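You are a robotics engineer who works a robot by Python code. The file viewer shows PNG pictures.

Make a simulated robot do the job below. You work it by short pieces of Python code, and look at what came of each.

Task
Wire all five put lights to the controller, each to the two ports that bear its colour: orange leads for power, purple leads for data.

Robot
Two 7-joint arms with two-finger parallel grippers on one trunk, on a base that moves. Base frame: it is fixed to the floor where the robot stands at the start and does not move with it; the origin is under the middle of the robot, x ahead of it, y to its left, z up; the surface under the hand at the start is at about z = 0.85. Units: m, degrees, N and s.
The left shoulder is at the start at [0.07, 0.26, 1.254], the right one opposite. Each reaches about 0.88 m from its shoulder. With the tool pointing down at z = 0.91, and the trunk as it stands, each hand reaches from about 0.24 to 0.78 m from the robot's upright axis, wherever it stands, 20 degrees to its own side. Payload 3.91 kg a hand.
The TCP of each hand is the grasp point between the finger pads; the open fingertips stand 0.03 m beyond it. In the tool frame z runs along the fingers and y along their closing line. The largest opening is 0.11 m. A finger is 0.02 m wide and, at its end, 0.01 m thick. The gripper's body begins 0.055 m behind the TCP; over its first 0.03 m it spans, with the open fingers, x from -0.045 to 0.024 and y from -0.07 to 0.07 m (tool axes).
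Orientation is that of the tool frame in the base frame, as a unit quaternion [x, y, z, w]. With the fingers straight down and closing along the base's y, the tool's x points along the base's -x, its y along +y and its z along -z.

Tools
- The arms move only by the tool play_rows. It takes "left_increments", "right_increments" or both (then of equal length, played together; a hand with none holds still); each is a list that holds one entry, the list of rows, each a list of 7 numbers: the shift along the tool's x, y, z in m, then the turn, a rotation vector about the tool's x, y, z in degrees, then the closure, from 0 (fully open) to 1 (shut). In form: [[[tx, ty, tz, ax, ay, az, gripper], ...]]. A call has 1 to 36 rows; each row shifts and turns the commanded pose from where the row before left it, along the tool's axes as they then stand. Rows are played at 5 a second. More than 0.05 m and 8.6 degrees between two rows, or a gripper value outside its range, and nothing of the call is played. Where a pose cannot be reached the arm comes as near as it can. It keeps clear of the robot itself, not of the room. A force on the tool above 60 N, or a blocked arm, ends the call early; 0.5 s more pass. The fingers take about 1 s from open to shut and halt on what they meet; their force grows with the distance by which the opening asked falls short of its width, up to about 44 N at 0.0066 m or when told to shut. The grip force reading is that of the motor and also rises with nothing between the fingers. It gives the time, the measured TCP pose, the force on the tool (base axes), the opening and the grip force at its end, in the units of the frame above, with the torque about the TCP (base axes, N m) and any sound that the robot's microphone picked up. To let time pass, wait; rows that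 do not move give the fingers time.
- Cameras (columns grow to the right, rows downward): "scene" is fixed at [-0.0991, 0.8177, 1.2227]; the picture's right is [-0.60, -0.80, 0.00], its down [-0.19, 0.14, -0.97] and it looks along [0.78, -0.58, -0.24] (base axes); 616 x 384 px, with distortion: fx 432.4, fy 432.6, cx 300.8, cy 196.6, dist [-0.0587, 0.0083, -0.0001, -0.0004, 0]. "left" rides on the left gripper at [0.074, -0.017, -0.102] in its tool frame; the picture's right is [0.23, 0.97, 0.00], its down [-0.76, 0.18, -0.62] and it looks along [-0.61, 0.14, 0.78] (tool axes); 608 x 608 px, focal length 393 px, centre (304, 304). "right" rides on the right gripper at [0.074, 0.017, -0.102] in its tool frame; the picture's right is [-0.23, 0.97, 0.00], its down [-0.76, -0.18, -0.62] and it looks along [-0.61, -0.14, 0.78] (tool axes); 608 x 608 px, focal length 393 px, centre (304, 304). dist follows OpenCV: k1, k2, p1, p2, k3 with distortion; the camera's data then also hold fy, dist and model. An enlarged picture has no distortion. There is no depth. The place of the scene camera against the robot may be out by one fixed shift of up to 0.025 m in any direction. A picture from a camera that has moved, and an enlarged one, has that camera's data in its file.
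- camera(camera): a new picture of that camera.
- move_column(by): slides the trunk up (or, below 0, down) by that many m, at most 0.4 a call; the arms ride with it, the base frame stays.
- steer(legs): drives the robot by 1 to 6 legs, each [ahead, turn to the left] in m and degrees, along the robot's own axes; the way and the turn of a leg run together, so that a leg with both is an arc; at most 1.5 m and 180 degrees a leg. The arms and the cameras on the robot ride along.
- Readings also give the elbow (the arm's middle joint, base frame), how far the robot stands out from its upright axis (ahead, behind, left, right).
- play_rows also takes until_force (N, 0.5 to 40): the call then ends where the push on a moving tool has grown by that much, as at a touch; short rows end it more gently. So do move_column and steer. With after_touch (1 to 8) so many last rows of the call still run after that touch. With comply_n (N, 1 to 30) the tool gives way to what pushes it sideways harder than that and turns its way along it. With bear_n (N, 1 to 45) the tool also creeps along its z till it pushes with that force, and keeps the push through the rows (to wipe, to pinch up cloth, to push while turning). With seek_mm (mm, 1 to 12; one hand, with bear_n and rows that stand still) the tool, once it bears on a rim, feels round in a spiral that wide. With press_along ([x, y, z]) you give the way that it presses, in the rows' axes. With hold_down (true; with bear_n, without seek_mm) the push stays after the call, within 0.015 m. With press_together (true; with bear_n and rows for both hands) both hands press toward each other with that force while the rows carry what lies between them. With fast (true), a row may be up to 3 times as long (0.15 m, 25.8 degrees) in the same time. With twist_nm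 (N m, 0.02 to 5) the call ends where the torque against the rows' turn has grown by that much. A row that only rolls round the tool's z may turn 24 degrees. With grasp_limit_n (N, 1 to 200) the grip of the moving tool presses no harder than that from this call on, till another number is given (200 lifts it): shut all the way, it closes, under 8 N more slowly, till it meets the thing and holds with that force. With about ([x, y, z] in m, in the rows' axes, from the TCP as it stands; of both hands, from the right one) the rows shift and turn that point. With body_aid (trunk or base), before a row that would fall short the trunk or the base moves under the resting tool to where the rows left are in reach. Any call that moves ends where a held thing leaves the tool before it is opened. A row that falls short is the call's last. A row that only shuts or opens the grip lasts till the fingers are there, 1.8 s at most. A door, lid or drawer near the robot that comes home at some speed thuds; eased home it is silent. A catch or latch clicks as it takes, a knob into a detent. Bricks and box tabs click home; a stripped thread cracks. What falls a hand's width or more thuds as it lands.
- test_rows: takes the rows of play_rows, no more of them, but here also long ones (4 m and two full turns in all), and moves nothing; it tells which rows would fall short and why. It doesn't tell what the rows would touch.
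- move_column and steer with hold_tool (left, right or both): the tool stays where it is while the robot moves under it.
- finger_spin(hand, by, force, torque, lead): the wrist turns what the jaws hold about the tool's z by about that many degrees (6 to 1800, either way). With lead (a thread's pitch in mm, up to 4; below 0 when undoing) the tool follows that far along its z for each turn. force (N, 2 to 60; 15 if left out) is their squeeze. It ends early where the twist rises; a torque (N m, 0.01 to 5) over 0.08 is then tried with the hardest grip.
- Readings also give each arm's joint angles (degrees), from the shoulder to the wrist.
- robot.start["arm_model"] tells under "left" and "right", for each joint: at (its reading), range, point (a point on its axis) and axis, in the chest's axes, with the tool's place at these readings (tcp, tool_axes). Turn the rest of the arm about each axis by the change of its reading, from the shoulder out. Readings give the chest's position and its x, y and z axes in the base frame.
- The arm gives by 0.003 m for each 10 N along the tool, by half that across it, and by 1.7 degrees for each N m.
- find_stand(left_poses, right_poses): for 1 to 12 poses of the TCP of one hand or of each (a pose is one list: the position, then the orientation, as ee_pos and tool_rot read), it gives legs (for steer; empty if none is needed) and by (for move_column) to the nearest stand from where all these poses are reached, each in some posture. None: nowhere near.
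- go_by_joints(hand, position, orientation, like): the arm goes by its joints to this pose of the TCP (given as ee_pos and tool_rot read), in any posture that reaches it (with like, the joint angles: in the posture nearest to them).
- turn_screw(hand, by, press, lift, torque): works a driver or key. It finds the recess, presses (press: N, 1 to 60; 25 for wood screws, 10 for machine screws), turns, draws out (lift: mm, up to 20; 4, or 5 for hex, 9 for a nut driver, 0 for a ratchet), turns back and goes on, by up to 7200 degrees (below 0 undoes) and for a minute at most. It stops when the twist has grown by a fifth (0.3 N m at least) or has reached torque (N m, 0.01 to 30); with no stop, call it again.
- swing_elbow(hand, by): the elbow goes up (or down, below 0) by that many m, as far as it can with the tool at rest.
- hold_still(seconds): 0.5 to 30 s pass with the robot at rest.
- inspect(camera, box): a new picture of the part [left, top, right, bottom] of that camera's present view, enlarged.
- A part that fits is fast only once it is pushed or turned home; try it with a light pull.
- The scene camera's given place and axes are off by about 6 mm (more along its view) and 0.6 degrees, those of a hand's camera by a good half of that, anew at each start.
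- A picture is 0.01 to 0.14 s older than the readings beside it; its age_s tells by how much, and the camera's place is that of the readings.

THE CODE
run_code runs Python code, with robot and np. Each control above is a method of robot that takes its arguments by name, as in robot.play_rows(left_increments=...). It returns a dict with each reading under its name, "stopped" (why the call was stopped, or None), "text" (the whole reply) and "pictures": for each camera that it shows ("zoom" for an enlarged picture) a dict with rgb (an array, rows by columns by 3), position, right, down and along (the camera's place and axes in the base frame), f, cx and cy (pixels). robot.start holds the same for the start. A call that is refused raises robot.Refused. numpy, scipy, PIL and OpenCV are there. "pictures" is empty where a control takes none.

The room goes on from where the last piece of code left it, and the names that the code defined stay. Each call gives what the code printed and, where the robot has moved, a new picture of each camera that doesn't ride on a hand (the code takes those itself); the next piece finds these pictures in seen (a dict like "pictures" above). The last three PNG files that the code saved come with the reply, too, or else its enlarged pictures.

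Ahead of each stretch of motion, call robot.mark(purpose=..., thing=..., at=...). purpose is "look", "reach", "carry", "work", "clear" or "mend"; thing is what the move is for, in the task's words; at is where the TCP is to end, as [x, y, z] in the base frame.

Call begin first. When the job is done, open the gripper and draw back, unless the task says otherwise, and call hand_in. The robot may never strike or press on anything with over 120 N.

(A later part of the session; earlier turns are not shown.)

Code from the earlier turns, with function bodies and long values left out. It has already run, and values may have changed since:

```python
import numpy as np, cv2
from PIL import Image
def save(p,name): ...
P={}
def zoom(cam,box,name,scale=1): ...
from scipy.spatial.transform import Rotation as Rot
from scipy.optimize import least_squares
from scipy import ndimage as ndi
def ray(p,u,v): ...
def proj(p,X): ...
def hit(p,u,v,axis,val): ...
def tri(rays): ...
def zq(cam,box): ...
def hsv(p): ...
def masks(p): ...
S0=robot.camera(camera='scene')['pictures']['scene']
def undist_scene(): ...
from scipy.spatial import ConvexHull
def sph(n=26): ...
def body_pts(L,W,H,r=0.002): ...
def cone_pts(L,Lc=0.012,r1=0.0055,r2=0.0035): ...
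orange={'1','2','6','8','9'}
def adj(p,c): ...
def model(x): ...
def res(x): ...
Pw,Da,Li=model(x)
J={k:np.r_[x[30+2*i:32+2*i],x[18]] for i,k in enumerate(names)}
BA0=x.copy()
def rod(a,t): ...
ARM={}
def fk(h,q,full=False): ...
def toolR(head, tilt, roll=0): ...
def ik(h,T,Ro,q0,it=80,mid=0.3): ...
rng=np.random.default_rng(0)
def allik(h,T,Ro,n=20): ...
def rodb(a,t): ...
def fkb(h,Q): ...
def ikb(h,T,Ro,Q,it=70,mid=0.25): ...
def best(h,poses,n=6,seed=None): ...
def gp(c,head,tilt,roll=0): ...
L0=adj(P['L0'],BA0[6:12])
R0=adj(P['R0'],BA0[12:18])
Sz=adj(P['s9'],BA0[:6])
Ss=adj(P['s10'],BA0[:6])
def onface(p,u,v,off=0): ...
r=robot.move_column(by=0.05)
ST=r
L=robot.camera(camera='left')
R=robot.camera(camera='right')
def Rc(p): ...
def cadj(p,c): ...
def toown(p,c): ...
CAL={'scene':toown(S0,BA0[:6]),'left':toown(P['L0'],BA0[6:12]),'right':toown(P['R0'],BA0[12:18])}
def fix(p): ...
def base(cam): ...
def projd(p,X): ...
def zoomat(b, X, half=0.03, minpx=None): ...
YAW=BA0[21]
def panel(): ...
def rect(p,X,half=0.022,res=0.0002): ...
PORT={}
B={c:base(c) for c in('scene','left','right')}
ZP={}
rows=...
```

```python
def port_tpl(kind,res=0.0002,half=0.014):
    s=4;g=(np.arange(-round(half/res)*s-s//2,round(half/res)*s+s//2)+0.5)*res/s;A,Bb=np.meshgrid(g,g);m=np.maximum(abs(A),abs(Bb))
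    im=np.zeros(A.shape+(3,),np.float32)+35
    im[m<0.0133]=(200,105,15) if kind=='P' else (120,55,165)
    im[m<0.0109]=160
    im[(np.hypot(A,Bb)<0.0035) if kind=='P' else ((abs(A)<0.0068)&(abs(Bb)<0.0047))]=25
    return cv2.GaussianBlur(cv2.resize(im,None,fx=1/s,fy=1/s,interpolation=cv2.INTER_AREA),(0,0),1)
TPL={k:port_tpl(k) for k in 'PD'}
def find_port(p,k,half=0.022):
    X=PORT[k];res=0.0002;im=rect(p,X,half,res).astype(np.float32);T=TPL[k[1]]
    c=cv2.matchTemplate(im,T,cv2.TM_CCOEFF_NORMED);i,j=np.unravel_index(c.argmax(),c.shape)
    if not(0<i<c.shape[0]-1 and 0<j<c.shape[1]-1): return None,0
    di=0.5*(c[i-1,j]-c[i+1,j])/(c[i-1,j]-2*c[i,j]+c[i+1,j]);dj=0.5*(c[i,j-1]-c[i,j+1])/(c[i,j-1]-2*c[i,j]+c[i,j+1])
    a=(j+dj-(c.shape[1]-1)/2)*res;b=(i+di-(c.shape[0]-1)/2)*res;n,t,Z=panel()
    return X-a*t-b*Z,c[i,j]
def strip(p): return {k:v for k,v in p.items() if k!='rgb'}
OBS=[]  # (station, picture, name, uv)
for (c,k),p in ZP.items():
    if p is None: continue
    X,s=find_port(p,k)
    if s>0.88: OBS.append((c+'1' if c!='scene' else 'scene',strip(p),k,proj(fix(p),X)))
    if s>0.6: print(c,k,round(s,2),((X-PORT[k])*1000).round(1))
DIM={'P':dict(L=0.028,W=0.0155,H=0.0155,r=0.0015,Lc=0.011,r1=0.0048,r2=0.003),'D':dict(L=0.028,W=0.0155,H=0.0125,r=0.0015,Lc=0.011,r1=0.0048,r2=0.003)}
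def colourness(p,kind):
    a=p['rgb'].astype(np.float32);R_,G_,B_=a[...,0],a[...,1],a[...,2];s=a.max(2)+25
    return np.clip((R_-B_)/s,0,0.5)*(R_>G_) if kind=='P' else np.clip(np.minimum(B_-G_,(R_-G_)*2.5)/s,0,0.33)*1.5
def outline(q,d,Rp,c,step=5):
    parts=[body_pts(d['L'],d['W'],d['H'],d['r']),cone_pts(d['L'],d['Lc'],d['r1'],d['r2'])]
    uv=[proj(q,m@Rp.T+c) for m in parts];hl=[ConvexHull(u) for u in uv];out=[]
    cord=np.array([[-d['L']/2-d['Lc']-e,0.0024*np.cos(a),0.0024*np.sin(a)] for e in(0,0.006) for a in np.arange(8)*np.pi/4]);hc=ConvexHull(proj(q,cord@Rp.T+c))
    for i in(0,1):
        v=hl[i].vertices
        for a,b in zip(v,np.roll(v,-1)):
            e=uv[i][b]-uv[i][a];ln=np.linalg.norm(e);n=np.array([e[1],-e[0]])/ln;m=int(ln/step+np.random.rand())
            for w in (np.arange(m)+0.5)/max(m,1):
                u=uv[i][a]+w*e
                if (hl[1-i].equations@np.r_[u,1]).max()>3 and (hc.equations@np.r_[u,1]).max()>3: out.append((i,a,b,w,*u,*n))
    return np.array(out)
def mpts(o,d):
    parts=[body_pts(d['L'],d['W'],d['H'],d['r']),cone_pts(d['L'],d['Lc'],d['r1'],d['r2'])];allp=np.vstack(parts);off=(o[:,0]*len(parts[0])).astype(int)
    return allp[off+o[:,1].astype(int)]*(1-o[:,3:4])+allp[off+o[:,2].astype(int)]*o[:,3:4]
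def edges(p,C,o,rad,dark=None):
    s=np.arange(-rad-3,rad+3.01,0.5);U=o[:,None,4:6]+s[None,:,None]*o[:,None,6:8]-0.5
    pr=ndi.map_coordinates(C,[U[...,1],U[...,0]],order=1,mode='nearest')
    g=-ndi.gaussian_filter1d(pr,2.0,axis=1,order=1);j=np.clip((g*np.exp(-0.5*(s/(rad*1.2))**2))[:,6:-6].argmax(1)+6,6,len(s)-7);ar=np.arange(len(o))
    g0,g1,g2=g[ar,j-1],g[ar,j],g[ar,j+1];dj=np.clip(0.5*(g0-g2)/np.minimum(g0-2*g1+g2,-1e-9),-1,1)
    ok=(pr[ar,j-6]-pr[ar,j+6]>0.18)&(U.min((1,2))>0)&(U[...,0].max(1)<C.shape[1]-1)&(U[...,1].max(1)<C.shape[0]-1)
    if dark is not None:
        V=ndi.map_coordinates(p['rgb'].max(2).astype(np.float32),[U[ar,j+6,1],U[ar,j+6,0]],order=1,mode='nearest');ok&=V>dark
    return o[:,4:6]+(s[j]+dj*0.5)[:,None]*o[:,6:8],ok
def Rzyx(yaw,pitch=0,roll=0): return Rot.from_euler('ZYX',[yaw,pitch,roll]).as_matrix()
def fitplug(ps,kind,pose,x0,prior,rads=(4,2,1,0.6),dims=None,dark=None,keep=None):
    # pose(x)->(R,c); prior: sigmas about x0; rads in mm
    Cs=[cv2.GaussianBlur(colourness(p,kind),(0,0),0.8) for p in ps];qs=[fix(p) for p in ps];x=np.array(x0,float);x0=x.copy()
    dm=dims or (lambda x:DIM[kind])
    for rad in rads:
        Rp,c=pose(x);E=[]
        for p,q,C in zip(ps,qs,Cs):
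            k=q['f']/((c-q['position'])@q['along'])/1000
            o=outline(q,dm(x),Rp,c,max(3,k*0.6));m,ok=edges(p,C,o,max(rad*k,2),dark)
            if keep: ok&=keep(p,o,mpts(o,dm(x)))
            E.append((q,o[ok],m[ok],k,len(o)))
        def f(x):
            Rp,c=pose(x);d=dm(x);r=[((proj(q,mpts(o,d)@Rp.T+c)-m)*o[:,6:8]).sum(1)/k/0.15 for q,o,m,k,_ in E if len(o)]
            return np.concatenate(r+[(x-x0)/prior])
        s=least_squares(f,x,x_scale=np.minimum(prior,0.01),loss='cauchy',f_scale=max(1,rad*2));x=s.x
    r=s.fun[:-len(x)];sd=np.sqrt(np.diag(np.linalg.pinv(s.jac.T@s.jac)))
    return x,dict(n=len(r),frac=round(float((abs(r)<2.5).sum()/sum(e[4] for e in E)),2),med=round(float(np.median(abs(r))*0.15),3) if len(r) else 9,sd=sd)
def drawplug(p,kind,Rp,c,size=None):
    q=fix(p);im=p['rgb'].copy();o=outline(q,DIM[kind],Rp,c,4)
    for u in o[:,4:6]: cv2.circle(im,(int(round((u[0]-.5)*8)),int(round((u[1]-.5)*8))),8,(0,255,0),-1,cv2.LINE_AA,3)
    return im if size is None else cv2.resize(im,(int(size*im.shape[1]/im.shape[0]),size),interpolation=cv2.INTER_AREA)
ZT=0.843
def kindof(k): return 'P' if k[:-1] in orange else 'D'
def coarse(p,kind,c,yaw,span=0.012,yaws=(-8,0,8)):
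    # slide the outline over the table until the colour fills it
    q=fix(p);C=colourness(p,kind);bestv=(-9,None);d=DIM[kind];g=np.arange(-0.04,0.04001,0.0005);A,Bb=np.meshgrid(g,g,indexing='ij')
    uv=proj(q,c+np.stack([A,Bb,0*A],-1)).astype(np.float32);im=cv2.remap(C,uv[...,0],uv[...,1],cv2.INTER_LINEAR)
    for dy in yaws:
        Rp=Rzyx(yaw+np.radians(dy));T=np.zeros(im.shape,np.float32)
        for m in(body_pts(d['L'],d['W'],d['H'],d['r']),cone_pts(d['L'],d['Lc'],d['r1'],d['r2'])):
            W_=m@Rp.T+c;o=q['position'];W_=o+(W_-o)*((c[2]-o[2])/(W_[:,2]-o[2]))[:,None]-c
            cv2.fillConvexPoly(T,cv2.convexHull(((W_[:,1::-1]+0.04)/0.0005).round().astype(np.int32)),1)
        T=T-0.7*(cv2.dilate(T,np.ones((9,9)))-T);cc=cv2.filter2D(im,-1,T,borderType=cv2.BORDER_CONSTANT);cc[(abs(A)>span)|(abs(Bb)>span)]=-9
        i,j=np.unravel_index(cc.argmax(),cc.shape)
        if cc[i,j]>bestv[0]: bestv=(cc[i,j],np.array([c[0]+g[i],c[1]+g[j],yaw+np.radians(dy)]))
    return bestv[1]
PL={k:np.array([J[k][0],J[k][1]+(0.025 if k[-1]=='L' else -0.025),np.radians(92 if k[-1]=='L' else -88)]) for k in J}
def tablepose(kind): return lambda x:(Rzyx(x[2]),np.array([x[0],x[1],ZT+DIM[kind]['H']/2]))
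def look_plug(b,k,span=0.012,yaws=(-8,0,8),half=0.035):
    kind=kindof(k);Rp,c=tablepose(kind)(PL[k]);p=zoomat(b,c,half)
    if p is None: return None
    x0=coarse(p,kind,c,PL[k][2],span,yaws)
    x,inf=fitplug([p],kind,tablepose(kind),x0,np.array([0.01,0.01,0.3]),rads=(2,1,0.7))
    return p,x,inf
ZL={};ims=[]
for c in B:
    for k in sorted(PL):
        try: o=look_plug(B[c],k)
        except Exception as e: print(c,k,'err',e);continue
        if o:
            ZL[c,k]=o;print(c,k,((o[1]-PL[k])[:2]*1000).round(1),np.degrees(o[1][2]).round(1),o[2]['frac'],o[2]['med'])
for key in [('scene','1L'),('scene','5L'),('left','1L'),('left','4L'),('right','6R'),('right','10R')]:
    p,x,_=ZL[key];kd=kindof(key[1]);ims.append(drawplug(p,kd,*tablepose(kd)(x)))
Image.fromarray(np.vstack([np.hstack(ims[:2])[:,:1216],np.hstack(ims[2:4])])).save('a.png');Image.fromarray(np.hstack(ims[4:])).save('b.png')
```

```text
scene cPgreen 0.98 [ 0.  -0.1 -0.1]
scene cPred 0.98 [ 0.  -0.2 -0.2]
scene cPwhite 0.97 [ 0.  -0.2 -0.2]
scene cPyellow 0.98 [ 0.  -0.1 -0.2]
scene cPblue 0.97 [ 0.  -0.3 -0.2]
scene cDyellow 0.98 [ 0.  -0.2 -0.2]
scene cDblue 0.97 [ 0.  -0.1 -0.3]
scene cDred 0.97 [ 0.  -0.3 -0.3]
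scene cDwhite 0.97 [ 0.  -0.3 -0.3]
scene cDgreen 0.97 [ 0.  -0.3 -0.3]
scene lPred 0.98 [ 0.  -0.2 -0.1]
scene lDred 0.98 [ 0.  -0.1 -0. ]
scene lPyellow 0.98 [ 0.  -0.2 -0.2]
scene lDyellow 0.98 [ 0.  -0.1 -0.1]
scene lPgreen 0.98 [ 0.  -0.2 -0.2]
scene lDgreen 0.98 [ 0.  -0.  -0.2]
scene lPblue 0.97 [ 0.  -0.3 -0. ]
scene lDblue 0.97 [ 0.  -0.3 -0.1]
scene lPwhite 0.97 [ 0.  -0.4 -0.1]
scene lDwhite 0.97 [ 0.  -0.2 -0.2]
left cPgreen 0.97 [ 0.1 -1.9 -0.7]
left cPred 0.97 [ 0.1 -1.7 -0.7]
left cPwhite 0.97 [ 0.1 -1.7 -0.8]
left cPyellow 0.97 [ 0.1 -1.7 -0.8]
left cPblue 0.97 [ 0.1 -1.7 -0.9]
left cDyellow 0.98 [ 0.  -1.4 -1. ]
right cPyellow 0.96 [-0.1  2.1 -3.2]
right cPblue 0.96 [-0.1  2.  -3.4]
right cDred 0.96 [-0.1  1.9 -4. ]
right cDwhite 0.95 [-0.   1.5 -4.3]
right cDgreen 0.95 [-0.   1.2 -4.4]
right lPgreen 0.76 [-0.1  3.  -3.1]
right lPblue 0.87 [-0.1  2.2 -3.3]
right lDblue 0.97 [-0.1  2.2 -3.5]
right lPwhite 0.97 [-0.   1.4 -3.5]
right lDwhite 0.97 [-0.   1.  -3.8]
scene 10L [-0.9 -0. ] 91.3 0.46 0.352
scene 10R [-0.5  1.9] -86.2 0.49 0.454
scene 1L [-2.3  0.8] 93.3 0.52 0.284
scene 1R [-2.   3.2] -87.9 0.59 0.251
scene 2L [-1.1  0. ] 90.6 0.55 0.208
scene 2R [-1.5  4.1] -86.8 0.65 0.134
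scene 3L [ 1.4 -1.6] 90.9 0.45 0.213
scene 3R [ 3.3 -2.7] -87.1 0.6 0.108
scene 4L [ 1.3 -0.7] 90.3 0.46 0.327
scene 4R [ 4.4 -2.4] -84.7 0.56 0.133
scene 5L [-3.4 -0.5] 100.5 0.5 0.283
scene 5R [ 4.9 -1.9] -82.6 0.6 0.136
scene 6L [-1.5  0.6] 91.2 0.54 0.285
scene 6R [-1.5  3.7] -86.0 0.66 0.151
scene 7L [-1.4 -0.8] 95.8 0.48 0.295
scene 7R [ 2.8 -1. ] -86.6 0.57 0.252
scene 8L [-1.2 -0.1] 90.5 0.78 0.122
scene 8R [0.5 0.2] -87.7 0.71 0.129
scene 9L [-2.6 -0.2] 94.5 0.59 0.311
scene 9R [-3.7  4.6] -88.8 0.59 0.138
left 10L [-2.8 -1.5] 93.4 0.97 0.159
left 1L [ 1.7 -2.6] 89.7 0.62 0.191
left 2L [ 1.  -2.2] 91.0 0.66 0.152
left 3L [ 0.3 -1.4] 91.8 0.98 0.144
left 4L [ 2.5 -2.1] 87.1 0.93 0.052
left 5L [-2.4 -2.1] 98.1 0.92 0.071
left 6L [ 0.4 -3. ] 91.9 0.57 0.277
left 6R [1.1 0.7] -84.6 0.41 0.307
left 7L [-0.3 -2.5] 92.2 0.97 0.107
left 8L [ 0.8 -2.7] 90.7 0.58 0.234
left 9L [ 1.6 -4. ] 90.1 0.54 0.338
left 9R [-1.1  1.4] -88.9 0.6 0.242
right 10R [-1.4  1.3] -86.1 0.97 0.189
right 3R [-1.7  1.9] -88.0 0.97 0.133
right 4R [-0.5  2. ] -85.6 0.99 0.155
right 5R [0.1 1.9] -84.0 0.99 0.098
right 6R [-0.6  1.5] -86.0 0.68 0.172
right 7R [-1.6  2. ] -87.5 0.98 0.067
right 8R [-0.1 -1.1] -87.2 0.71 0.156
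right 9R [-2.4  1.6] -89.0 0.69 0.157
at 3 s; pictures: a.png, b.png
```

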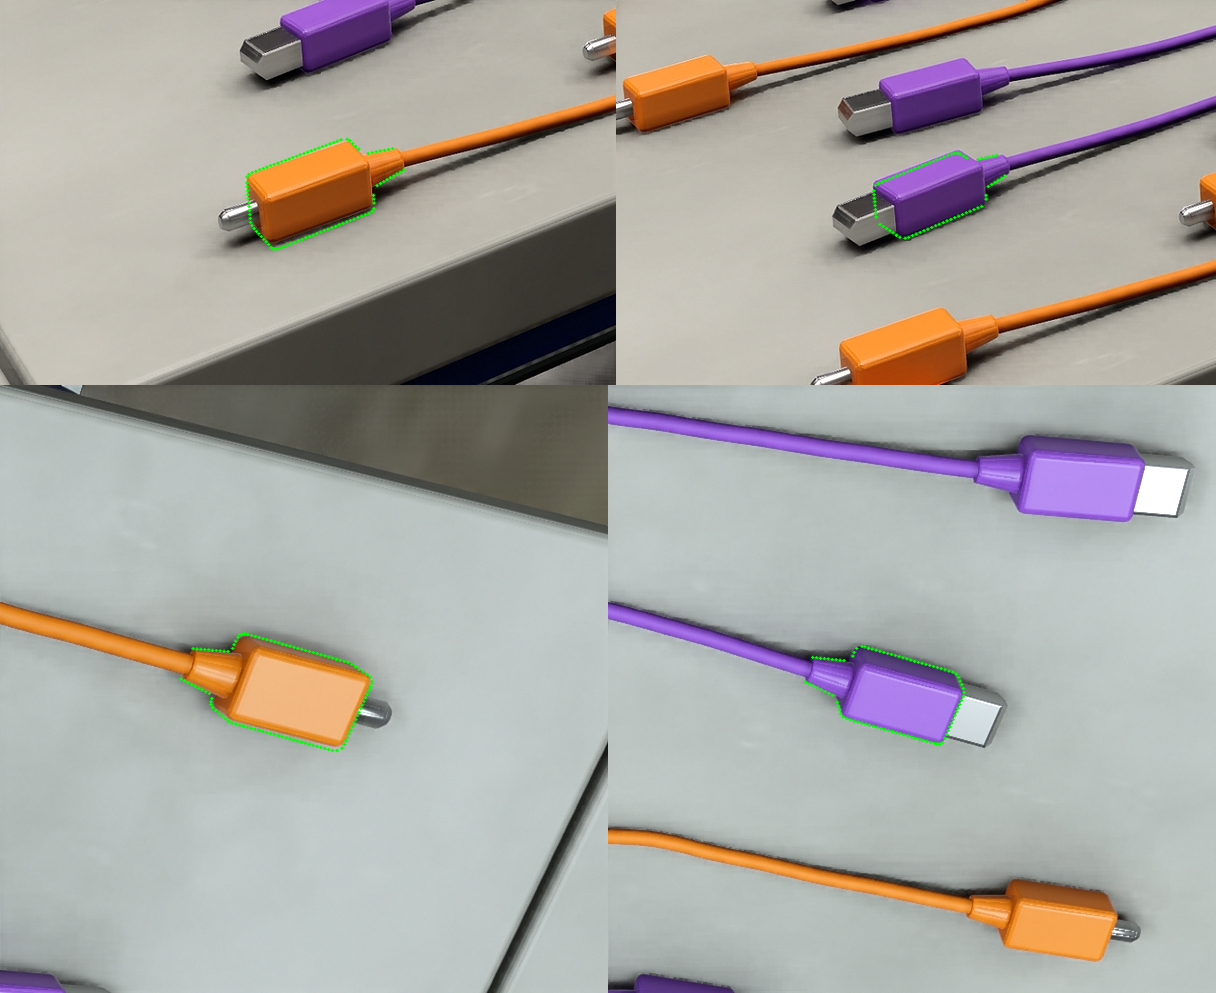

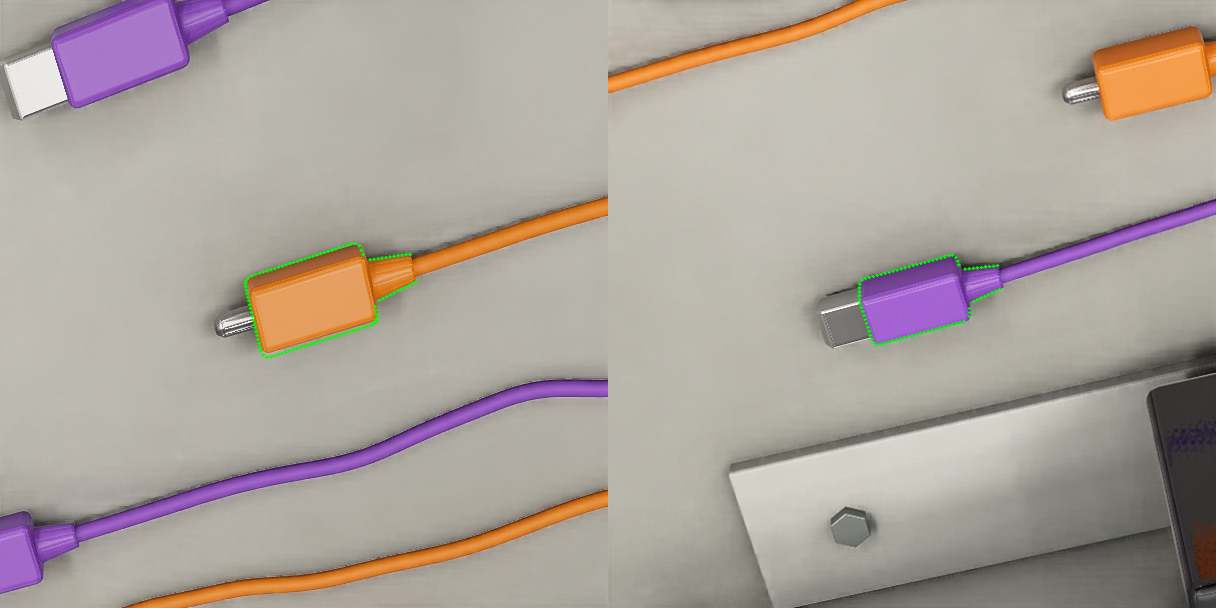

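```python
keys=['L','W','H','r','Lc','r1','r2']
for kd in'PD':
    out=[]
    for (c,k),(p,x,inf) in ZL.items():
        if kindof(k)!=kd or (c=='scene' and k[-1]=='L' and kd=='D'): continue
        x0=np.r_[x,[DIM[kd][a] for a in keys]]
        xx,inf=fitplug([p],kd,tablepose(kd),x0,np.r_[0.01,0.01,0.3,0.002,0.002,0.002,0.0003,0.002,0.001,0.001],rads=(2,1.5,1,0.7),dims=lambda x:dict(zip(keys,x[3:])))
        out.append((xx[3:],inf['sd'][3:]));print(kd,c,k,(xx[3:]*1000).round(2),inf['frac'],inf['med'])
    V=np.array([o[0] for o in out]);print(kd,np.median(V,0)*1000)
```

```text
P scene 1L [28.55 15.34 14.3   1.87 10.95  4.69  2.94] 0.94 0.029
P scene 1R [28.56 15.22 14.71  1.98 11.03  4.89  3.04] 0.95 0.03
P scene 2L [28.49 15.86 14.39  1.99 10.98  4.68  2.96] 0.93 0.023
P scene 2R [28.81 15.57 14.94  2.39 11.    4.8   3.  ] 0.94 0.021
P scene 6L [28.26 15.24 14.35  1.73 10.97  4.52  2.95] 0.91 0.029
P scene 6R [27.9  15.77 14.76  1.84 11.03  4.81  3.04] 0.96 0.057
P scene 8L [28.61 15.58 15.28  1.57 10.91  4.68  2.78] 0.77 0.069
P scene 8R [30.85 13.88 15.71  2.31 11.02  4.81  3.03] 0.94 0.043
P scene 9L [28.31 15.57 14.2   1.68 10.92  4.45  2.85] 0.92 0.019
P scene 9R [28.91 16.   15.28  2.81 10.95  4.64  2.92] 0.98 0.033
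P left 1L [28.59 15.09 14.78  2.17 10.93  4.63  2.89] 1.0 0.024
P left 2L [28.25 14.98 15.12  1.92 10.98  4.66  2.95] 1.0 0.025
P left 6L [28.52 15.14 15.39  2.33  9.71  4.89  3.23] 0.99 0.056
P left 6R [28.14 15.19 14.52  1.81  7.36  5.22  3.99] 0.77 0.04
P left 8L [28.47 15.1  14.85  2.13 11.    4.66  3.03] 0.99 0.025
P left 9L [28.69 15.2  14.87  2.29 11.12  4.81  3.14] 0.99 0.048
P left 9R [28.11 14.99 14.41  1.69 11.04  5.02  3.13] 1.0 0.039
P right 6R [28.55 14.68 16.62  2.04 10.93  4.66  2.89] 1.0 0.015
P right 8R [28.58 15.36 14.9   2.06 10.96  4.83  2.94] 0.99 0.022
P right 9R [28.67 15.05 16.11  2.23 10.97  4.72  2.94] 0.98 0.015
P [28.5464 15.2099 14.8638  2.0183 10.9673  4.7049  2.9533]
D scene 10R [28.39 15.12 14.64  1.63 10.95  4.78  2.93] 0.96 0.041
D scene 3R [28.69 15.   14.3   1.61 11.    4.8   3.  ] 0.98 0.036
D scene 4R [28.89 14.92 14.4   1.69 11.    4.8   3.  ] 0.98 0.036
D scene 5R [28.66 14.74 14.4   1.56 11.02  4.81  3.02] 0.96 0.041
D scene 7R [28.62 14.39 14.46  1.67 11.13  5.39  3.24] 0.98 0.04
D left 10L [28.51 14.92 14.62  2.01 11.09  4.72  3.11] 1.0 0.04
D left 3L [28.06 14.94 14.01  1.7  10.94  4.6   2.9 ] 1.0 0.032
D left 4L [27.98 14.86 14.85  1.82 11.    4.62  2.94] 0.99 0.034
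D left 5L [27.9  14.78 14.8   1.67 10.95  4.58  2.9 ] 0.99 0.036
D left 7L [28.31 15.07 14.41  1.94 11.03  4.48  3.09] 0.99 0.035
D right 10R [28.56 15.17 14.87  2.   10.96  4.72  2.93] 0.99 0.015
D right 3R [27.94 15.18 15.71  1.75 10.94  4.63  2.9 ] 1.0 0.016
D right 4R [28.38 15.19 13.15  1.77 10.93  4.62  2.89] 0.99 0.019
D right 5R [28.38 15.42 12.47  1.81 10.93  4.6   2.89] 1.0 0.012
D right 7R [28.49 15.3  14.24  1.9  10.92  4.61  2.87] 0.99 0.014
D [28.3857 14.9951 14.4135  1.7506 10.9553  4.6265  2.9341]
at 3 s; pictures: none, as the robot has not moved
```

```python
for kd in'PD': DIM[kd].update(L=0.0284,W=0.0151,H=0.0146,r=0.0019,Lc=0.011,r1=0.00465,r2=0.00292)
YAWS={}
def addplug(st,p,k,x,name=None):
    kd=kindof(k);OBS.append((st,strip(p),name or k,proj(fix(p),tablepose(kd)(x)[1])))
for (c,k),(p,x,inf) in ZL.items():
    kd=kindof(k);x,inf=fitplug([p],kd,tablepose(kd),x,np.array([0.01,0.01,0.3]),rads=(2,1,0.7))
    if inf['frac']>(0.85 if c!='scene' else 0.7): addplug(c+'1' if c!='scene' else c,p,k,x)
    if inf['frac']>0.85 and c!='scene': YAWS.setdefault(k,[]).append(x[2])
for nm,ks in [('r1',['2R','3R','4R','5R']),('r4',['1R']),('r6',['6R']),('r2',['9R']),('l1',['1L','2L','3L','4L','5L','6L','7L','8L']),('l2',['6R'])]:
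    p=P[nm];p['cam']={'r':'right','l':'left'}[nm[0]]
    for k in ks:
        kd=kindof(k);x0=coarse(p,kd,tablepose(kd)(PL[k])[1],PL[k][2]);x,inf=fitplug([p],kd,tablepose(kd),x0,np.array([0.01,0.01,0.3]),rads=(2,1,0.7))
        print(nm,k,inf['frac'],inf['med'],np.degrees(x[2]).round(1))
        if inf['frac']>0.85: addplug(p['cam']+'0',p,k,x);YAWS.setdefault(k,[]).append(x[2])
for k in PORT:
    if k.startswith('cD'):
        X,s=find_port(P['r2'],k)
        if s>0.88: OBS.append(('right0',strip(P['r2']),k,proj(fix(P['r2']),X)))
for k in YAWS: PL[k][2]=np.mean(YAWS[k])
PAN=BA0[19:30].copy();PTS={k:PL[k][:2].copy() for k in PL};STN={}
EXTRA=[]  # further residuals: functions of (cal, panel, table z)
def ports_of(pan):
    Pw,Da,Li=model(np.r_[np.zeros(19),pan]);D={}
    for c,X in zip(['green','red','white','yellow','blue'],Pw): D['cP'+c]=X
    for c,X in zip(['yellow','blue','red','white','green'],Da): D['cD'+c]=X
    for i,c in enumerate(['red','yellow','green','blue','white']): D['lP'+c]=Li[2*i];D['lD'+c]=Li[2*i+1]
    return D
def BA(verbose=True,sp=0.0003,sr=0.0012):
    global PAN,ZT,YAW
    sts=sorted({o[0] for o in OBS if o[0]!='scene'});pk=sorted({o[2] for o in OBS if o[2] not in PORT});cams=['scene','left','right']
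    x0=np.r_[np.concatenate([CAL[c] for c in cams]),PAN,ZT,np.concatenate([PTS[k] for k in pk]),np.concatenate([STN.get(s,np.zeros(6)) for s in sts])]
    ip=30;is_=30+2*len(pk);ci=np.array([cams.index(o[1]['cam']) for o in OBS]);si=np.array([sts.index(o[0]) if o[0]!='scene' else len(sts) for o in OBS])
    R0=np.array([Rc(o[1]) for o in OBS]);p0=np.array([o[1]['position'] for o in OBS]);un=np.array([(o[3]-[o[1]['cx'],o[1]['cy']])/o[1]['f'] for o in OBS])
    allk=list(PORT)+pk;ki=np.array([allk.index(o[2]) for o in OBS]);sig=np.array([0.00012 if o[2] in PORT else 0.0002 for o in OBS])
    def f(x):
        C=x[:18].reshape(3,6)[ci]+np.vstack([x[is_:].reshape(-1,6),np.zeros(6)])[si]
        D=ports_of(x[18:29]);X=np.vstack([np.array([D[k] for k in PORT]),np.c_[x[ip:is_].reshape(-1,2),np.full(len(pk),x[29]+0.0073)]])[ki]
        d=np.einsum('nji,nj->ni',R0,X-p0)-C[:,:3];d=Rot.from_rotvec(-C[:,3:]).apply(d)
        r=(d[:,:2]-un*d[:,2:])/np.hypot(sig,0.0002*d[:,2])[:,None]
        S=x[is_:].reshape(-1,6)
        pr=np.r_[x[0:3]/0.012,x[3:6]/0.006,x[6:9]/0.002,x[9:12]/0.004,x[12:15]/0.002,x[15:18]/0.004,x[25]/0.002,x[28]/0.001,(S[:,:3]/sp).ravel(),(S[:,3:]/sr).ravel()]
        return np.concatenate([r.ravel(),pr]+[np.atleast_1d(e(dict(zip(cams,x[:18].reshape(3,6))),x[18:29],x[29])) for e in EXTRA])
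    s=least_squares(f,x0,x_scale=0.003,loss='soft_l1',f_scale=2);x=s.x;sd=np.sqrt(np.diag(np.linalg.inv(s.jac.T@s.jac)))
    for i,c in enumerate(cams): CAL[c]=x[6*i:6*i+6].copy()
    PAN=x[18:29].copy();ZT=x[29];YAW=PAN[2];PORT.update(ports_of(PAN))
    for i,k in enumerate(pk): PTS[k]=x[ip+2*i:ip+2*i+2].copy()
    for i,k in enumerate(sts): STN[k]=x[is_+6*i:is_+6*i+6].copy()
    r=s.fun[:2*len(OBS)]
    if verbose:
        print('n',len(OBS),'rms',np.sqrt(np.mean(r**2)).round(2),'max',abs(r).max().round(1),OBS[abs(r).argmax()//2][0:3:2])
        for i,c in enumerate(cams): print(c,(CAL[c]*1000).round(2),(sd[6*i:6*i+6]*1000).round(2))
        print('pan',PAN,(sd[18:29]*1000).round(2));print('ZT',round(ZT,4),round(sd[29],4))
    return s
s=BA();print({k:(v*1000).round(2) for k,v in STN.items()})
for k in PL: PL[k][:2]=PTS[k]
for k in sorted(PL,key=lambda s:(int(s[:-1]),s[-1])): print(k,PL[k][:2],np.degrees(PL[k][2]).round(1))
```

```text
r1 2R 1.0 0.104 -88.2
r1 3R 1.0 0.058 -87.9
r1 4R 1.0 0.081 -85.5
r1 5R 1.0 0.065 -83.8
r4 1R 0.99 0.04 -89.7
r6 6R 0.93 0.063 -86.8
r2 9R 0.84 0.073 -88.2
l1 1L 0.97 0.054 90.3
l1 2L 0.88 0.075 91.9
l1 3L 0.97 0.061 91.6
l1 4L 0.85 0.164 86.9
l1 5L 0.92 0.137 97.8
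l1 6L 0.87 0.142 93.5
l1 7L 0.83 0.217 91.2
l1 8L 0.84 0.152 91.3
l2 6R 0.93 0.081 -86.6
n 88 rms 0.19 max 0.5 ('scene', '8R')
scene [-3.28 14.08 -6.98 -0.38  2.88  6.68] [2.7  2.87 3.22 0.53 2.25 0.7 ]
left [-0.27  1.02 -6.53 -2.59  2.27  4.64] [1.68 1.66 3.1  2.08 1.91 2.  ]
right [ 0.66 -0.86  5.08  5.09  2.15  0.18] [1.69 1.7  3.1  2.03 1.76 2.04]
pan [ 0.8699  0.2905  0.03    0.9201  0.0434  0.0686  1.0463 -0.0001  0.1362  0.0503  0.    ] [3.18 1.78 2.43 3.3  0.17 0.3  3.04 0.28 0.51 0.23 0.15]
ZT 0.8444 0.0035
{'left0': array([-0.16,  0.04,  0.12, -0.67, -0.63,  0.65]), 'left1': array([ 0.15, -0.01, -0.21,  0.43,  0.85, -0.26]), 'right0': array([ 0.1 , -0.13,  0.05,  1.41,  0.5 ,  0.6 ]), 'right1': array([-0.09,  0.11,  0.02, -0.88, -0.3 , -0.58])}
1L [0.4768 0.6432] 90.3
1R [0.4807 0.054 ] -89.7
2L [0.4989 0.5321] 91.8
2R [ 0.5176 -0.057 ] -88.2
3L [0.5452 0.4908] 91.7
3R [ 0.5653 -0.0981] -88.1
4L [0.6163 0.5835] 87.1
4R [ 0.5928 -0.0026] -85.6
5L [0.5558 0.6065] 97.9
5R [0.6393 0.0252] -83.9
6L [0.6667 0.6462] 93.3
6R [0.7002 0.0579] -86.7
7L [0.7173 0.5561] 92.3
7R [ 0.7426 -0.0326] -87.5
8L [0.7506 0.4859] 92.1
8R [ 0.7717 -0.1031] -87.9
9L [0.7809 0.6535] 91.8
9R [0.7986 0.0645] -88.2
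10L [0.8087 0.58  ] 93.6
10R [ 0.8481 -0.008 ] -86.1
at 3 s; pictures: none, as the robot has not moved
```

```python
CH=np.array([0.161,0.002,1.3035])
def tippose(tip,head,tilt,roll=0):
    Ro=toolR(head,tilt,roll);return np.array(tip)-0.03*Ro[:,2],Ro
q0=np.array(ST['left_joint angles'])
for nm,(T,Ro) in [('hover',tippose([0.76,0.0,0.95],2,35)),('drag',tippose([0.877,-0.006,0.852],2,35)),('grasp',gp([0.812,-0.008,0.853],-78,35,6)),('ins',gp(PORT['cDgreen']-[0.02,0,0],2,35)),('ins2',gp(PORT['cPgreen']-[0.02,0,0],2,35)),('9L',gp([0.781,0.653,0.852],92,35))]:
    lo,hi=ARM['left']['rg'].T
    Q=np.clip(np.array([50,15,-40,70,-30,-40,50])+rng.normal(size=(60,7))*np.array([20,15,50,20,30,25,60]),lo+5,hi-5)
    Q,e,m=ikb('left',np.tile(T-CH,(60,1)),np.tile(Ro,(60,1,1)),Q,mid=0.0);ok=e<1e-3;Q=Q[ok];m=m[ok];i=np.argsort(Q[:,2])
    print(nm);last=-999
    for j in i:
        if Q[j,2]-last>15: last=Q[j,2];print('  ',Q[j].round(),round(m[j]),(fk('left',Q[j],True)[2][3]+CH).round(2))
```

```text
hover
   [ 106.  -17. -140.   92.  -47.  -19. -159.] 6 [0.58 0.13 1.38]
   [  94.   -6. -119.   89.  -66.  -30. -172.] 0 [0.6  0.2  1.32]
   [  50.   -3.  -78.   85.   84. -104.   -4.] 0 [0.52 0.21 1.06]
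   [ 41.   0. -63.  93.  39. -98.  26.] 17 [0.49 0.24 1.03]
   [ 36.  -2. -46.  95. -11. -97.  59.] 18 [0.47 0.23 1.01]
   [  35.   -8.  -30.   90.  -58. -100.   90.] 15 [0.47 0.19 1.01]
drag
   [  73.   -9. -105.   41.  -47.  -30.  137.] 14 [0.58 0.17 1.19]
   [ 67.  -7. -88.  42. -45. -42. 122.] 16 [0.57 0.19 1.16]
   [ 61.  -5. -72.  45. -39. -52. 104.] 18 [0.56 0.2  1.13]
   [ 52.  -5. -56.  49. -23. -62.  78.] 18 [0.54 0.2  1.09]
   [ 43. -12. -41.  51.  11. -65.  34.] 11 [0.5  0.17 1.05]
   [ 40. -22. -23.  46.  35. -56.  -2.] 1 [0.48 0.11 1.06]
grasp
   [  86.    0. -147.   61.    1.   14.   95.] 0 [0.61 0.25 1.25]
   [  81.    5. -129.   60.  -14.   13.   80.] 18 [0.6  0.27 1.23]
   [  73.    9. -104.   57.  -34.    7.   59.] 32 [0.59 0.29 1.18]
   [ 65.   9. -84.  53. -46.  -1.  45.] 32 [0.58 0.29 1.15]
   [ 60.   7. -67.  50. -54. -10.  33.] 30 [0.56 0.28 1.12]
   [ 55.   5. -50.  47. -59. -21.  22.] 25 [0.55 0.27 1.1 ]
   [ 50.   1. -31.  46. -63. -35.   9.] 21 [0.54 0.25 1.08]
   [ 46.  -3. -16.  46. -63. -47.  -2.] 20 [0.52 0.23 1.06]
   [ 42.  -9.  -0.  47. -59. -60. -15.] 14 [0.51 0.21 1.05]
   [ 37. -20.  19.  57. -36. -78. -50.] 3 [0.47 0.14 1.04]
ins
   [ 68.  10. -77.  69. -62. -50. 130.] 22 [0.58 0.3  1.17]
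   [ 59.   9. -60.  69. -61. -61. 116.] 23 [0.56 0.3  1.12]
   [ 48.   6. -42.  72. -50. -73.  91.] 29 [0.53 0.28 1.07]
   [ 36. -14. -25.  72.  51. -73. -23.] 9 [0.47 0.16 1.02]
ins2
   [  79.   54. -103.   73.  -34.  -12.  108.] 44 [0.47 0.55 1.25]
   [ 67.  55. -81.  72. -42. -17.  99.] 42 [0.46 0.55 1.21]
   [ 59.  53. -66.  71. -46. -21.  92.] 38 [0.45 0.55 1.19]
   [ 51.  50. -47.  69. -52. -28.  84.] 32 [0.44 0.54 1.16]
   [ 44.  46. -29.  68. -57. -35.  74.] 27 [0.44 0.52 1.12]
   [ 40.  40. -14.  67. -60. -43.  65.] 24 [0.44 0.5  1.1 ]
   [ 36.  32.   5.  67. -61. -55.  51.] 23 [0.45 0.46 1.06]
   [ 35.  22.  22.  68. -57. -66.  33.] 27 [0.45 0.42 1.04]
   [ 37.   5.  38.  76. -10. -80. -27.] 28 [0.48 0.32 1.02]
   [  62.   -4.   66.   67.   60.  -59. -118.] 19 [0.57 0.26 1.13]
9L
   [ 66.  27. -52.   2. -36. -51. 124.] 0 [0.56 0.41 1.18]
   [ 55.  33. -33.  26. -29. -69. 116.] 24 [0.51 0.45 1.14]
   [ 48.  28. -18.  33.  11. -75.  74.] 31 [0.5  0.43 1.1 ]
   [ 70.  20. 119.  13.  38.  40. -53.] 11 [0.55 0.42 1.17]
at 3 s; pictures: none, as the robot has not moved
```

```python
T,Ro=tippose([0.80,0.0,0.93],2,35)
Q,e,m=ikb('left',(T-CH)[None],Ro[None],np.array([[58,-3,-68,65,-45,-65,110.]]),mid=0.0);q1=Q[0];print(q1.round(),e,m)
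for s in np.linspace(0,1,11):
    t,r,pts,_=fk('left',q0+(q1-q0)*s,True);print(round(s,1),(t+CH).round(2),'z',r[:,2].round(2),'wrist',(pts[5]+CH).round(2),'elbow',(pts[3]+CH).round(2))
def pose_of(r,h='left'): return np.array(r[h+'_ee_pos'],float),Rot.from_quat(r[h+'_tool_rot']).as_matrix()
print(ST['left_ee_pos'],ST['left_tool_rot'])
```

```text
[ 50.  -3. -44.  74. -73. -83. 119.] [0.] [10.6007]
0.0 [0.49 0.44 1.31] z [-0.  0. -1.] wrist [0.49 0.44 1.5 ] elbow [0.24 0.52 1.58]
0.1 [0.53 0.49 1.28] z [ 0.21 -0.1  -0.97] wrist [0.49 0.51 1.46] elbow [0.23 0.58 1.51]
0.2 [0.57 0.53 1.23] z [ 0.38 -0.15 -0.91] wrist [0.49 0.56 1.4 ] elbow [0.24 0.62 1.42]
0.3 [0.61 0.55 1.16] z [ 0.48 -0.17 -0.86] wrist [0.51 0.59 1.33] elbow [0.25 0.64 1.34]
0.4 [0.65 0.55 1.09] z [ 0.52 -0.16 -0.84] wrist [0.55 0.58 1.25] elbow [0.29 0.63 1.25]
0.5 [0.69 0.51 1.01] z [ 0.53 -0.16 -0.83] wrist [0.59 0.54 1.17] elbow [0.33 0.6  1.17]
0.6 [0.73 0.44 0.95] z [ 0.51 -0.15 -0.85] wrist [0.63 0.47 1.11] elbow [0.38 0.55 1.11]
0.7 [0.76 0.34 0.91] z [ 0.48 -0.13 -0.87] wrist [0.67 0.37 1.08] elbow [0.43 0.49 1.07]
0.8 [0.78 0.23 0.9 ] z [ 0.47 -0.09 -0.88] wrist [0.7  0.25 1.07] elbow [0.48 0.4  1.05]
0.9 [0.79 0.11 0.91] z [ 0.5  -0.04 -0.87] wrist [0.7  0.12 1.08] elbow [0.51 0.31 1.06]
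1.0 [ 0.78 -0.    0.95] z [ 0.57  0.02 -0.82] wrist [ 0.67 -0.    1.11] elbow [0.53 0.22 1.08]
[0.4863, 0.4394, 1.3111] [-0.001, 1.0, 0.0, -0.001]
at 3 s; pictures: none, as the robot has not moved
```

```python
def solve(T,Ro,q,h='left',keep=2):
    # IK near q, with joint `keep` held
    A=ARM[h];lo,hi=A['rg'].T;q=np.array(q,float)
    def f(x):
        t,r=fk(h,x);return np.r_[T-CH-t,0.3*Rot.from_matrix(Ro@r.T).as_rotvec(),(x[keep]-q[keep])*1e-4]
    s=least_squares(f,np.clip(q,lo+.1,hi-.1),bounds=(lo,hi));return s.x,np.linalg.norm(s.fun[:6]),np.minimum(s.x-lo,hi-s.x).min()
for tip,hd,tl in [([0.78,0.22,1.0],-10,45),([0.78,0.15,0.98],-10,45),([0.76,0.25,1.02],-15,45)]:
    T,Ro=tippose(tip,hd,tl);q1,e,m=solve(T,Ro,[65,15,-80,80,-60,-40,120]);print(tip,q1.round(),e,m)
    for s in np.linspace(0.4,1,7):
        t,r,pts,_=fk('left',q0+(q1-q0)*s,True);print('  ',round(s,1),(t+CH).round(2),'z',r[:,2].round(2),'wrist',(pts[5]+CH).round(2),'elbow',(pts[3]+CH).round(2))
```

```text
[0.78, 0.22, 1.0] [ 72.  43. -80. 114. -60. -49. 131.] 7.621484320433568e-09 24.344978481870413
   0.4 [0.57 0.52 1.14] z [ 0.4  -0.18 -0.9 ] wrist [0.49 0.55 1.31] elbow [0.23 0.64 1.36]
   0.5 [0.6  0.5  1.09] z [ 0.45 -0.19 -0.87] wrist [0.51 0.53 1.26] elbow [0.26 0.64 1.3 ]
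   0.6 [0.64 0.46 1.05] z [ 0.49 -0.2  -0.85] wrist [0.54 0.5  1.22] elbow [0.31 0.63 1.26]
   0.7 [0.67 0.41 1.03] z [ 0.52 -0.2  -0.83] wrist [0.57 0.44 1.19] elbow [0.36 0.61 1.23]
   0.8 [0.71 0.35 1.01] z [ 0.56 -0.18 -0.81] wrist [0.6  0.38 1.17] elbow [0.41 0.58 1.21]
   0.9 [0.74 0.28 1.01] z [ 0.62 -0.15 -0.77] wrist [0.62 0.31 1.16] elbow [0.47 0.54 1.2 ]
   1.0 [0.76 0.22 1.02] z [ 0.7  -0.12 -0.71] wrist [0.63 0.25 1.16] elbow [0.51 0.5  1.21]
[0.78, 0.15, 0.98] [ 69.  32. -80. 109. -65. -56. 138.] 5.656273098903277e-09 19.02550549505294
   0.4 [0.57 0.52 1.11] z [ 0.39 -0.19 -0.9 ] wrist [0.5  0.55 1.29] elbow [0.25 0.64 1.33]
   0.5 [0.61 0.48 1.06] z [ 0.42 -0.21 -0.88] wrist [0.53 0.52 1.23] elbow [0.29 0.64 1.27]
   0.6 [0.65 0.43 1.02] z [ 0.45 -0.21 -0.87] wrist [0.56 0.47 1.19] elbow [0.34 0.62 1.23]
   0.7 [0.68 0.37 0.99] z [ 0.48 -0.2  -0.85] wrist [0.59 0.41 1.16] elbow [0.39 0.59 1.19]
   0.8 [0.72 0.3  0.98] z [ 0.53 -0.18 -0.83] wrist [0.62 0.33 1.14] elbow [0.45 0.55 1.18]
   0.9 [0.74 0.23 0.99] z [ 0.6  -0.15 -0.79] wrist [0.63 0.25 1.13] elbow [0.5  0.49 1.18]
   1.0 [0.76 0.15 1.  ] z [ 0.7  -0.12 -0.71] wrist [0.63 0.18 1.14] elbow [0.55 0.44 1.19]
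[0.76, 0.25, 1.02] [ 73.  51. -80. 119. -56. -43. 125.] 7.257112447649928e-12 25.100679210831956
   0.4 [0.56 0.52 1.16] z [ 0.4  -0.18 -0.9 ] wrist [0.48 0.55 1.33] elbow [0.22 0.63 1.37]
   0.5 [0.59 0.5  1.11] z [ 0.46 -0.21 -0.86] wrist [0.5  0.54 1.28] elbow [0.25 0.64 1.32]
   0.6 [0.62 0.46 1.08] z [ 0.5  -0.22 -0.84] wrist [0.53 0.5  1.24] elbow [0.29 0.64 1.28]
   0.7 [0.66 0.42 1.05] z [ 0.54 -0.23 -0.81] wrist [0.55 0.46 1.21] elbow [0.33 0.62 1.25]
   0.8 [0.69 0.36 1.04] z [ 0.58 -0.22 -0.79] wrist [0.58 0.41 1.19] elbow [0.38 0.6  1.23]
   0.9 [0.72 0.31 1.04] z [ 0.62 -0.21 -0.75] wrist [0.6  0.35 1.18] elbow [0.43 0.57 1.23]
   1.0 [0.74 0.26 1.04] z [ 0.68 -0.18 -0.71] wrist [0.61 0.29 1.18] elbow [0.48 0.54 1.23]
at 3 s; pictures: none, as the robot has not moved
```

```python
T,Ro=tippose([0.76,0.20,1.0],-8,42);q1,e,m=solve(T,Ro,[70,40,-78,110,-60,-45,130]);print(q1.round(),e,m)
robot.mark(purpose='reach',thing='rear purple lead',at=T.tolist())
ST=robot.go_by_joints(hand='left',position=T.tolist(),orientation=Rot.from_matrix(Ro).as_quat().tolist(),like=q1.tolist());print(ST['text'])
B['left']=base('left');save(B['left'],'l.png')
p=zoomat(B['scene'],T-Ro[:,2]*0.06,0.14);save(p,'a.png')
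```

```text
[ 72.  38. -78. 115. -75. -50. 147.] 4.2018747115077984e-10 8.855470748589653
clock: 7.3
left_ee_pos: [0.742, 0.204, 1.0217]
left_tool_rot: [0.063, 0.932, -0.024, 0.357]
left_force: [-0.3, 0.2, -1.2]
left_torque: [-0.01, 0.0, 0.01]
left_finger_gap: 0.1102
left_finger_force: 0.0
left_joint angles: [72.5, 37.7, -79.2, 115.2, -73.6, -50.3, 146.5]
left_elbow: [0.5388, 0.4693, 1.2159]
right_ee_pos: [0.6186, 0.019, 1.3416]
right_tool_rot: [-0.002, 1.0, 0.002, 0.0]
right_force: [-0.6, 0.0, 0.2]
right_torque: [-0.01, 0.05, 0.0]
right_finger_gap: 0.1101
right_finger_force: 0.1
right_joint angles: [136.8, -4.5, -101.6, 80.5, -83.7, 48.5, 172.8]
right_elbow: [0.4949, -0.1988, 1.5766]
trunk travel left (down, up): [-0.814, 0.126]
robot x, y, heading: [0.1603, 0.0027, 0.1]
stands out: [0.615, 0.284, 0.538, 0.323]
chest position: [0.1616, 0.0005, 1.3073]
chest axes: [[1.0, 0.0035, -0.0002], [-0.0035, 1.0, -0.0004], [0.0002, 0.0004, 1.0]]
at 7 s; pictures: scene, l.png, a.png
```

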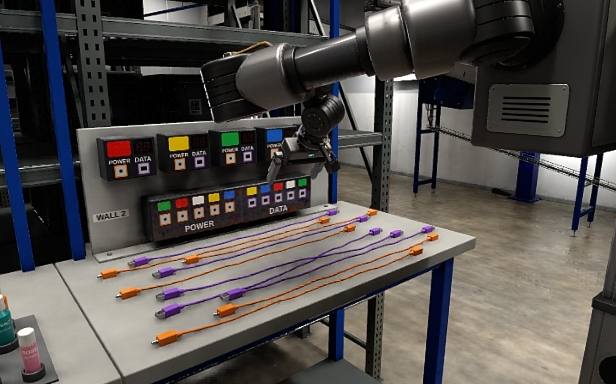

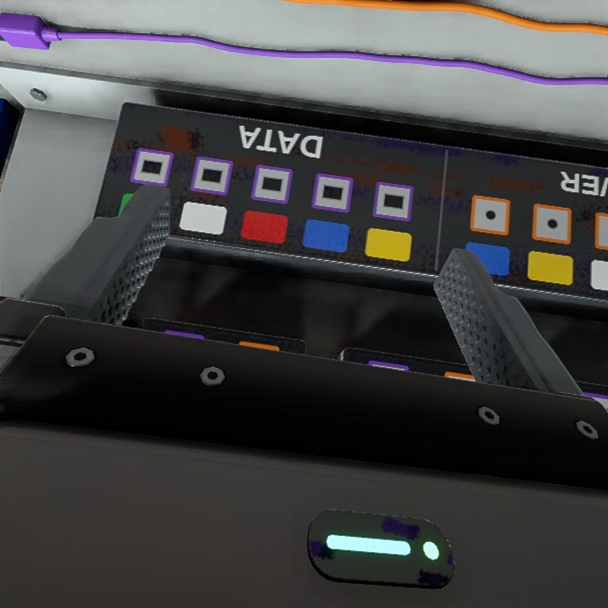

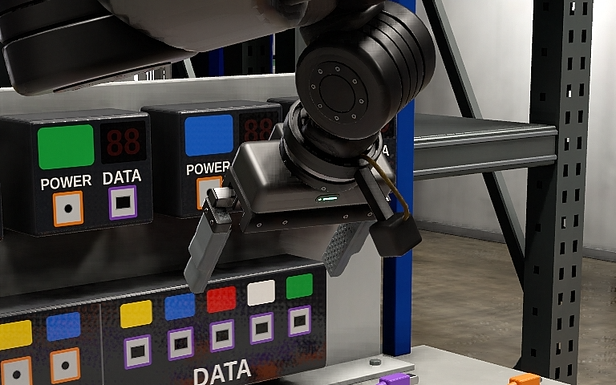

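```python
NST=[1]
def station(b,ports=True,plugs=(),thr=0.9,show=False):
    NST[0]+=1;st=b['cam']+str(NST[0]);got=[]
    for k in (PORT if ports is True else ports):
        q=fix(b);uv=proj(q,PORT[k])
        if not(10<uv[0]<598 and 10<uv[1]<330+0.14*uv[0]) or (PORT[k]-q['position'])@q['along']<0.05: continue
        p=zoomat(b,PORT[k],0.028)
        if p is None: continue
        X,s=find_port(p,k)
        if s>thr: OBS.append((st,strip(p),k,proj(fix(p),X)));got.append((k,((X-PORT[k])*1000).round(1)[1:].tolist()))
    for k in plugs:
        try: o=look_plug(b,k,0.008,(0,))
        except Exception: o=None
        if o and o[2]['frac']>0.85: addplug(st,o[0],k,o[1],PNAME.get(k));got.append((k,((o[1]-PL[k])[:2]*1000).round(1).tolist()))
    print(st,got);return st
PNAME={}
station(B['left'],plugs=['10R','9R'])
s=BA()
T,Ro=pose_of(ST)
p=zoomat(B['scene'],T-Ro[:,2]*0.05+Ro[:,0]*0.02,0.10);im=cv2.resize(p['rgb'],None,fx=2,fy=2,interpolation=cv2.INTER_CUBIC)
im=np.clip((im/255.)**0.6*255,0,255).astype(np.uint8)
def wire(im,q,T,Ro,lo,hi,col,s=2):
    c=np.array([[a,b,d] for a in(lo[0],hi[0]) for b in(lo[1],hi[1]) for d in(lo[2],hi[2])]);u=(proj(q,c@Ro.T+T)*s).astype(int)
    for i in range(8):
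        for j in range(i):
            if bin(i^j).count('1')==1: cv2.line(im,tuple(u[i].tolist()),tuple(u[j].tolist()),col,1,cv2.LINE_AA)
wire(im,fix(p),T,Ro,[-0.045,-0.07,-0.085],[0.024,0.07,-0.055],(0,255,0))
wire(im,fix(p),T,Ro,[-0.01,0.055,-0.05],[0.01,0.065,0.03],(255,0,0));wire(im,fix(p),T,Ro,[-0.01,-0.065,-0.05],[0.01,-0.055,0.03],(255,0,0))
cv2.circle(im,tuple((proj(fix(p),fix(B['left'])['position'])*2).astype(int).tolist()),4,(255,255,0),-1)
print('px per mm',fix(p)['f']*2/((T-fix(p)['position'])@fix(p)['along'])/1000)
Image.fromarray(im).save('a.png')
```

```text
left2 [('cPyellow', [3.2, 0.4]), ('cPblue', [2.8, 0.4]), ('cDyellow', [2.2, 0.5]), ('cDblue', [1.9, 0.5]), ('cDred', [1.4, 0.5]), ('cDwhite', [1.0, 0.5]), ('cDgreen', [0.5, 0.6])]
n 95 rms 0.19 max 0.6 ('left1', '9R')
scene [-2.35 13.4  -3.95 -0.5   2.85  6.63] [1.89 1.67 2.51 0.53 1.38 0.57]
left [-0.98  0.16 -5.95 -2.15  2.73  4.95] [1.61 1.4  1.23 2.08 1.41 1.18]
right [ 1.85 -2.23  5.38  6.28  2.59  0.16] [1.61 1.46 1.29 1.87 1.5  1.52]
pan [ 0.8665  0.2909  0.0298  0.9215  0.0431  0.0682  1.0469  0.0001  0.1354  0.05   -0.    ] [1.29 1.71 1.61 1.6  0.09 0.17 1.4  0.26 0.27 0.16 0.14]
ZT 0.8462 0.0017
px per mm 3.6459412719902695
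at 7 s; pictures: a.png
```

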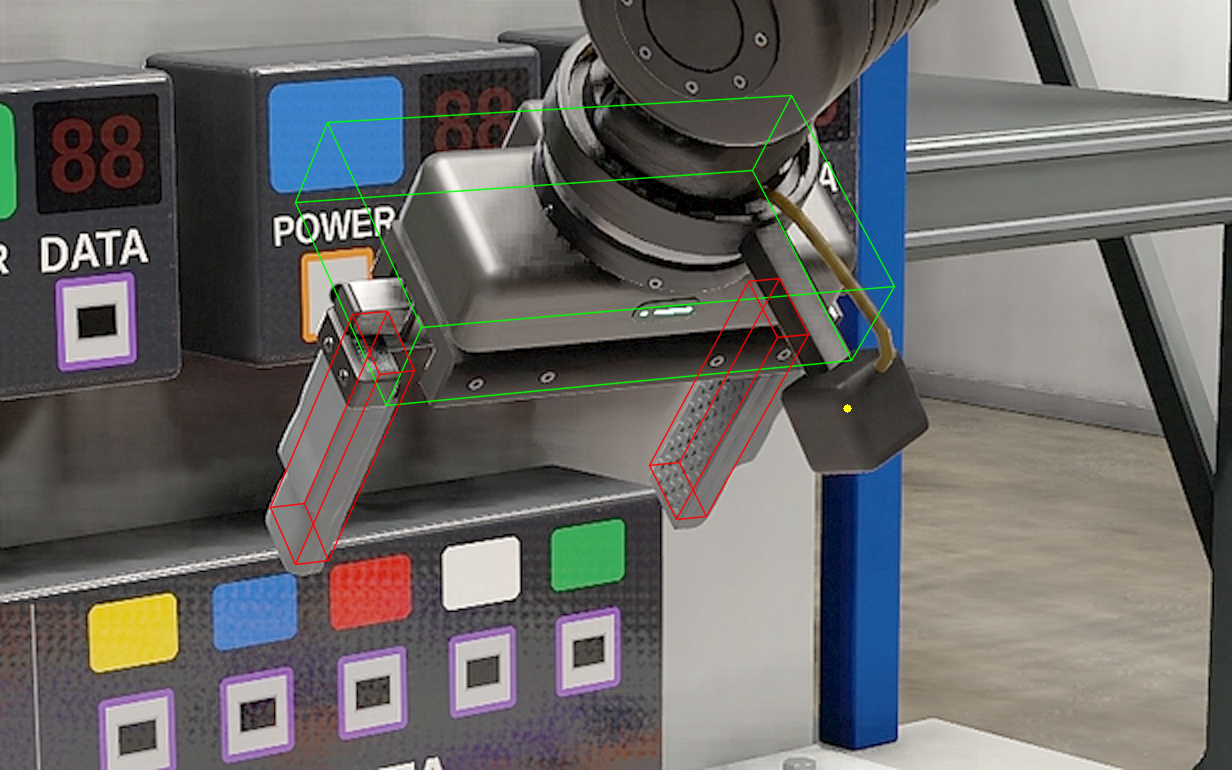

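```python
ims=[]
for sgn in(-1,1):
    p=zoomat(B['left'],T+Ro@np.array([0,sgn*0.057,0.022]),0.025);im=np.clip((p['rgb']/255.)**0.6*255,0,255).astype(np.uint8).copy();P['tip%d'%sgn]=p
    wire(im,fix(p),T,Ro,[-0.01,sgn*0.0551,0.0],[0.01,sgn*0.0651,0.03],(255,0,0),1);ims.append(im)
Image.fromarray(np.hstack(ims)).save('a.png')
q=fix(B['left']);print(Ro.T@(q['position']-T),Ro.T@(B['left']['position']-T))
```

```text
[ 0.0785 -0.0191 -0.1073] [ 0.0753 -0.0173 -0.1025]
at 7 s; pictures: a.png
```

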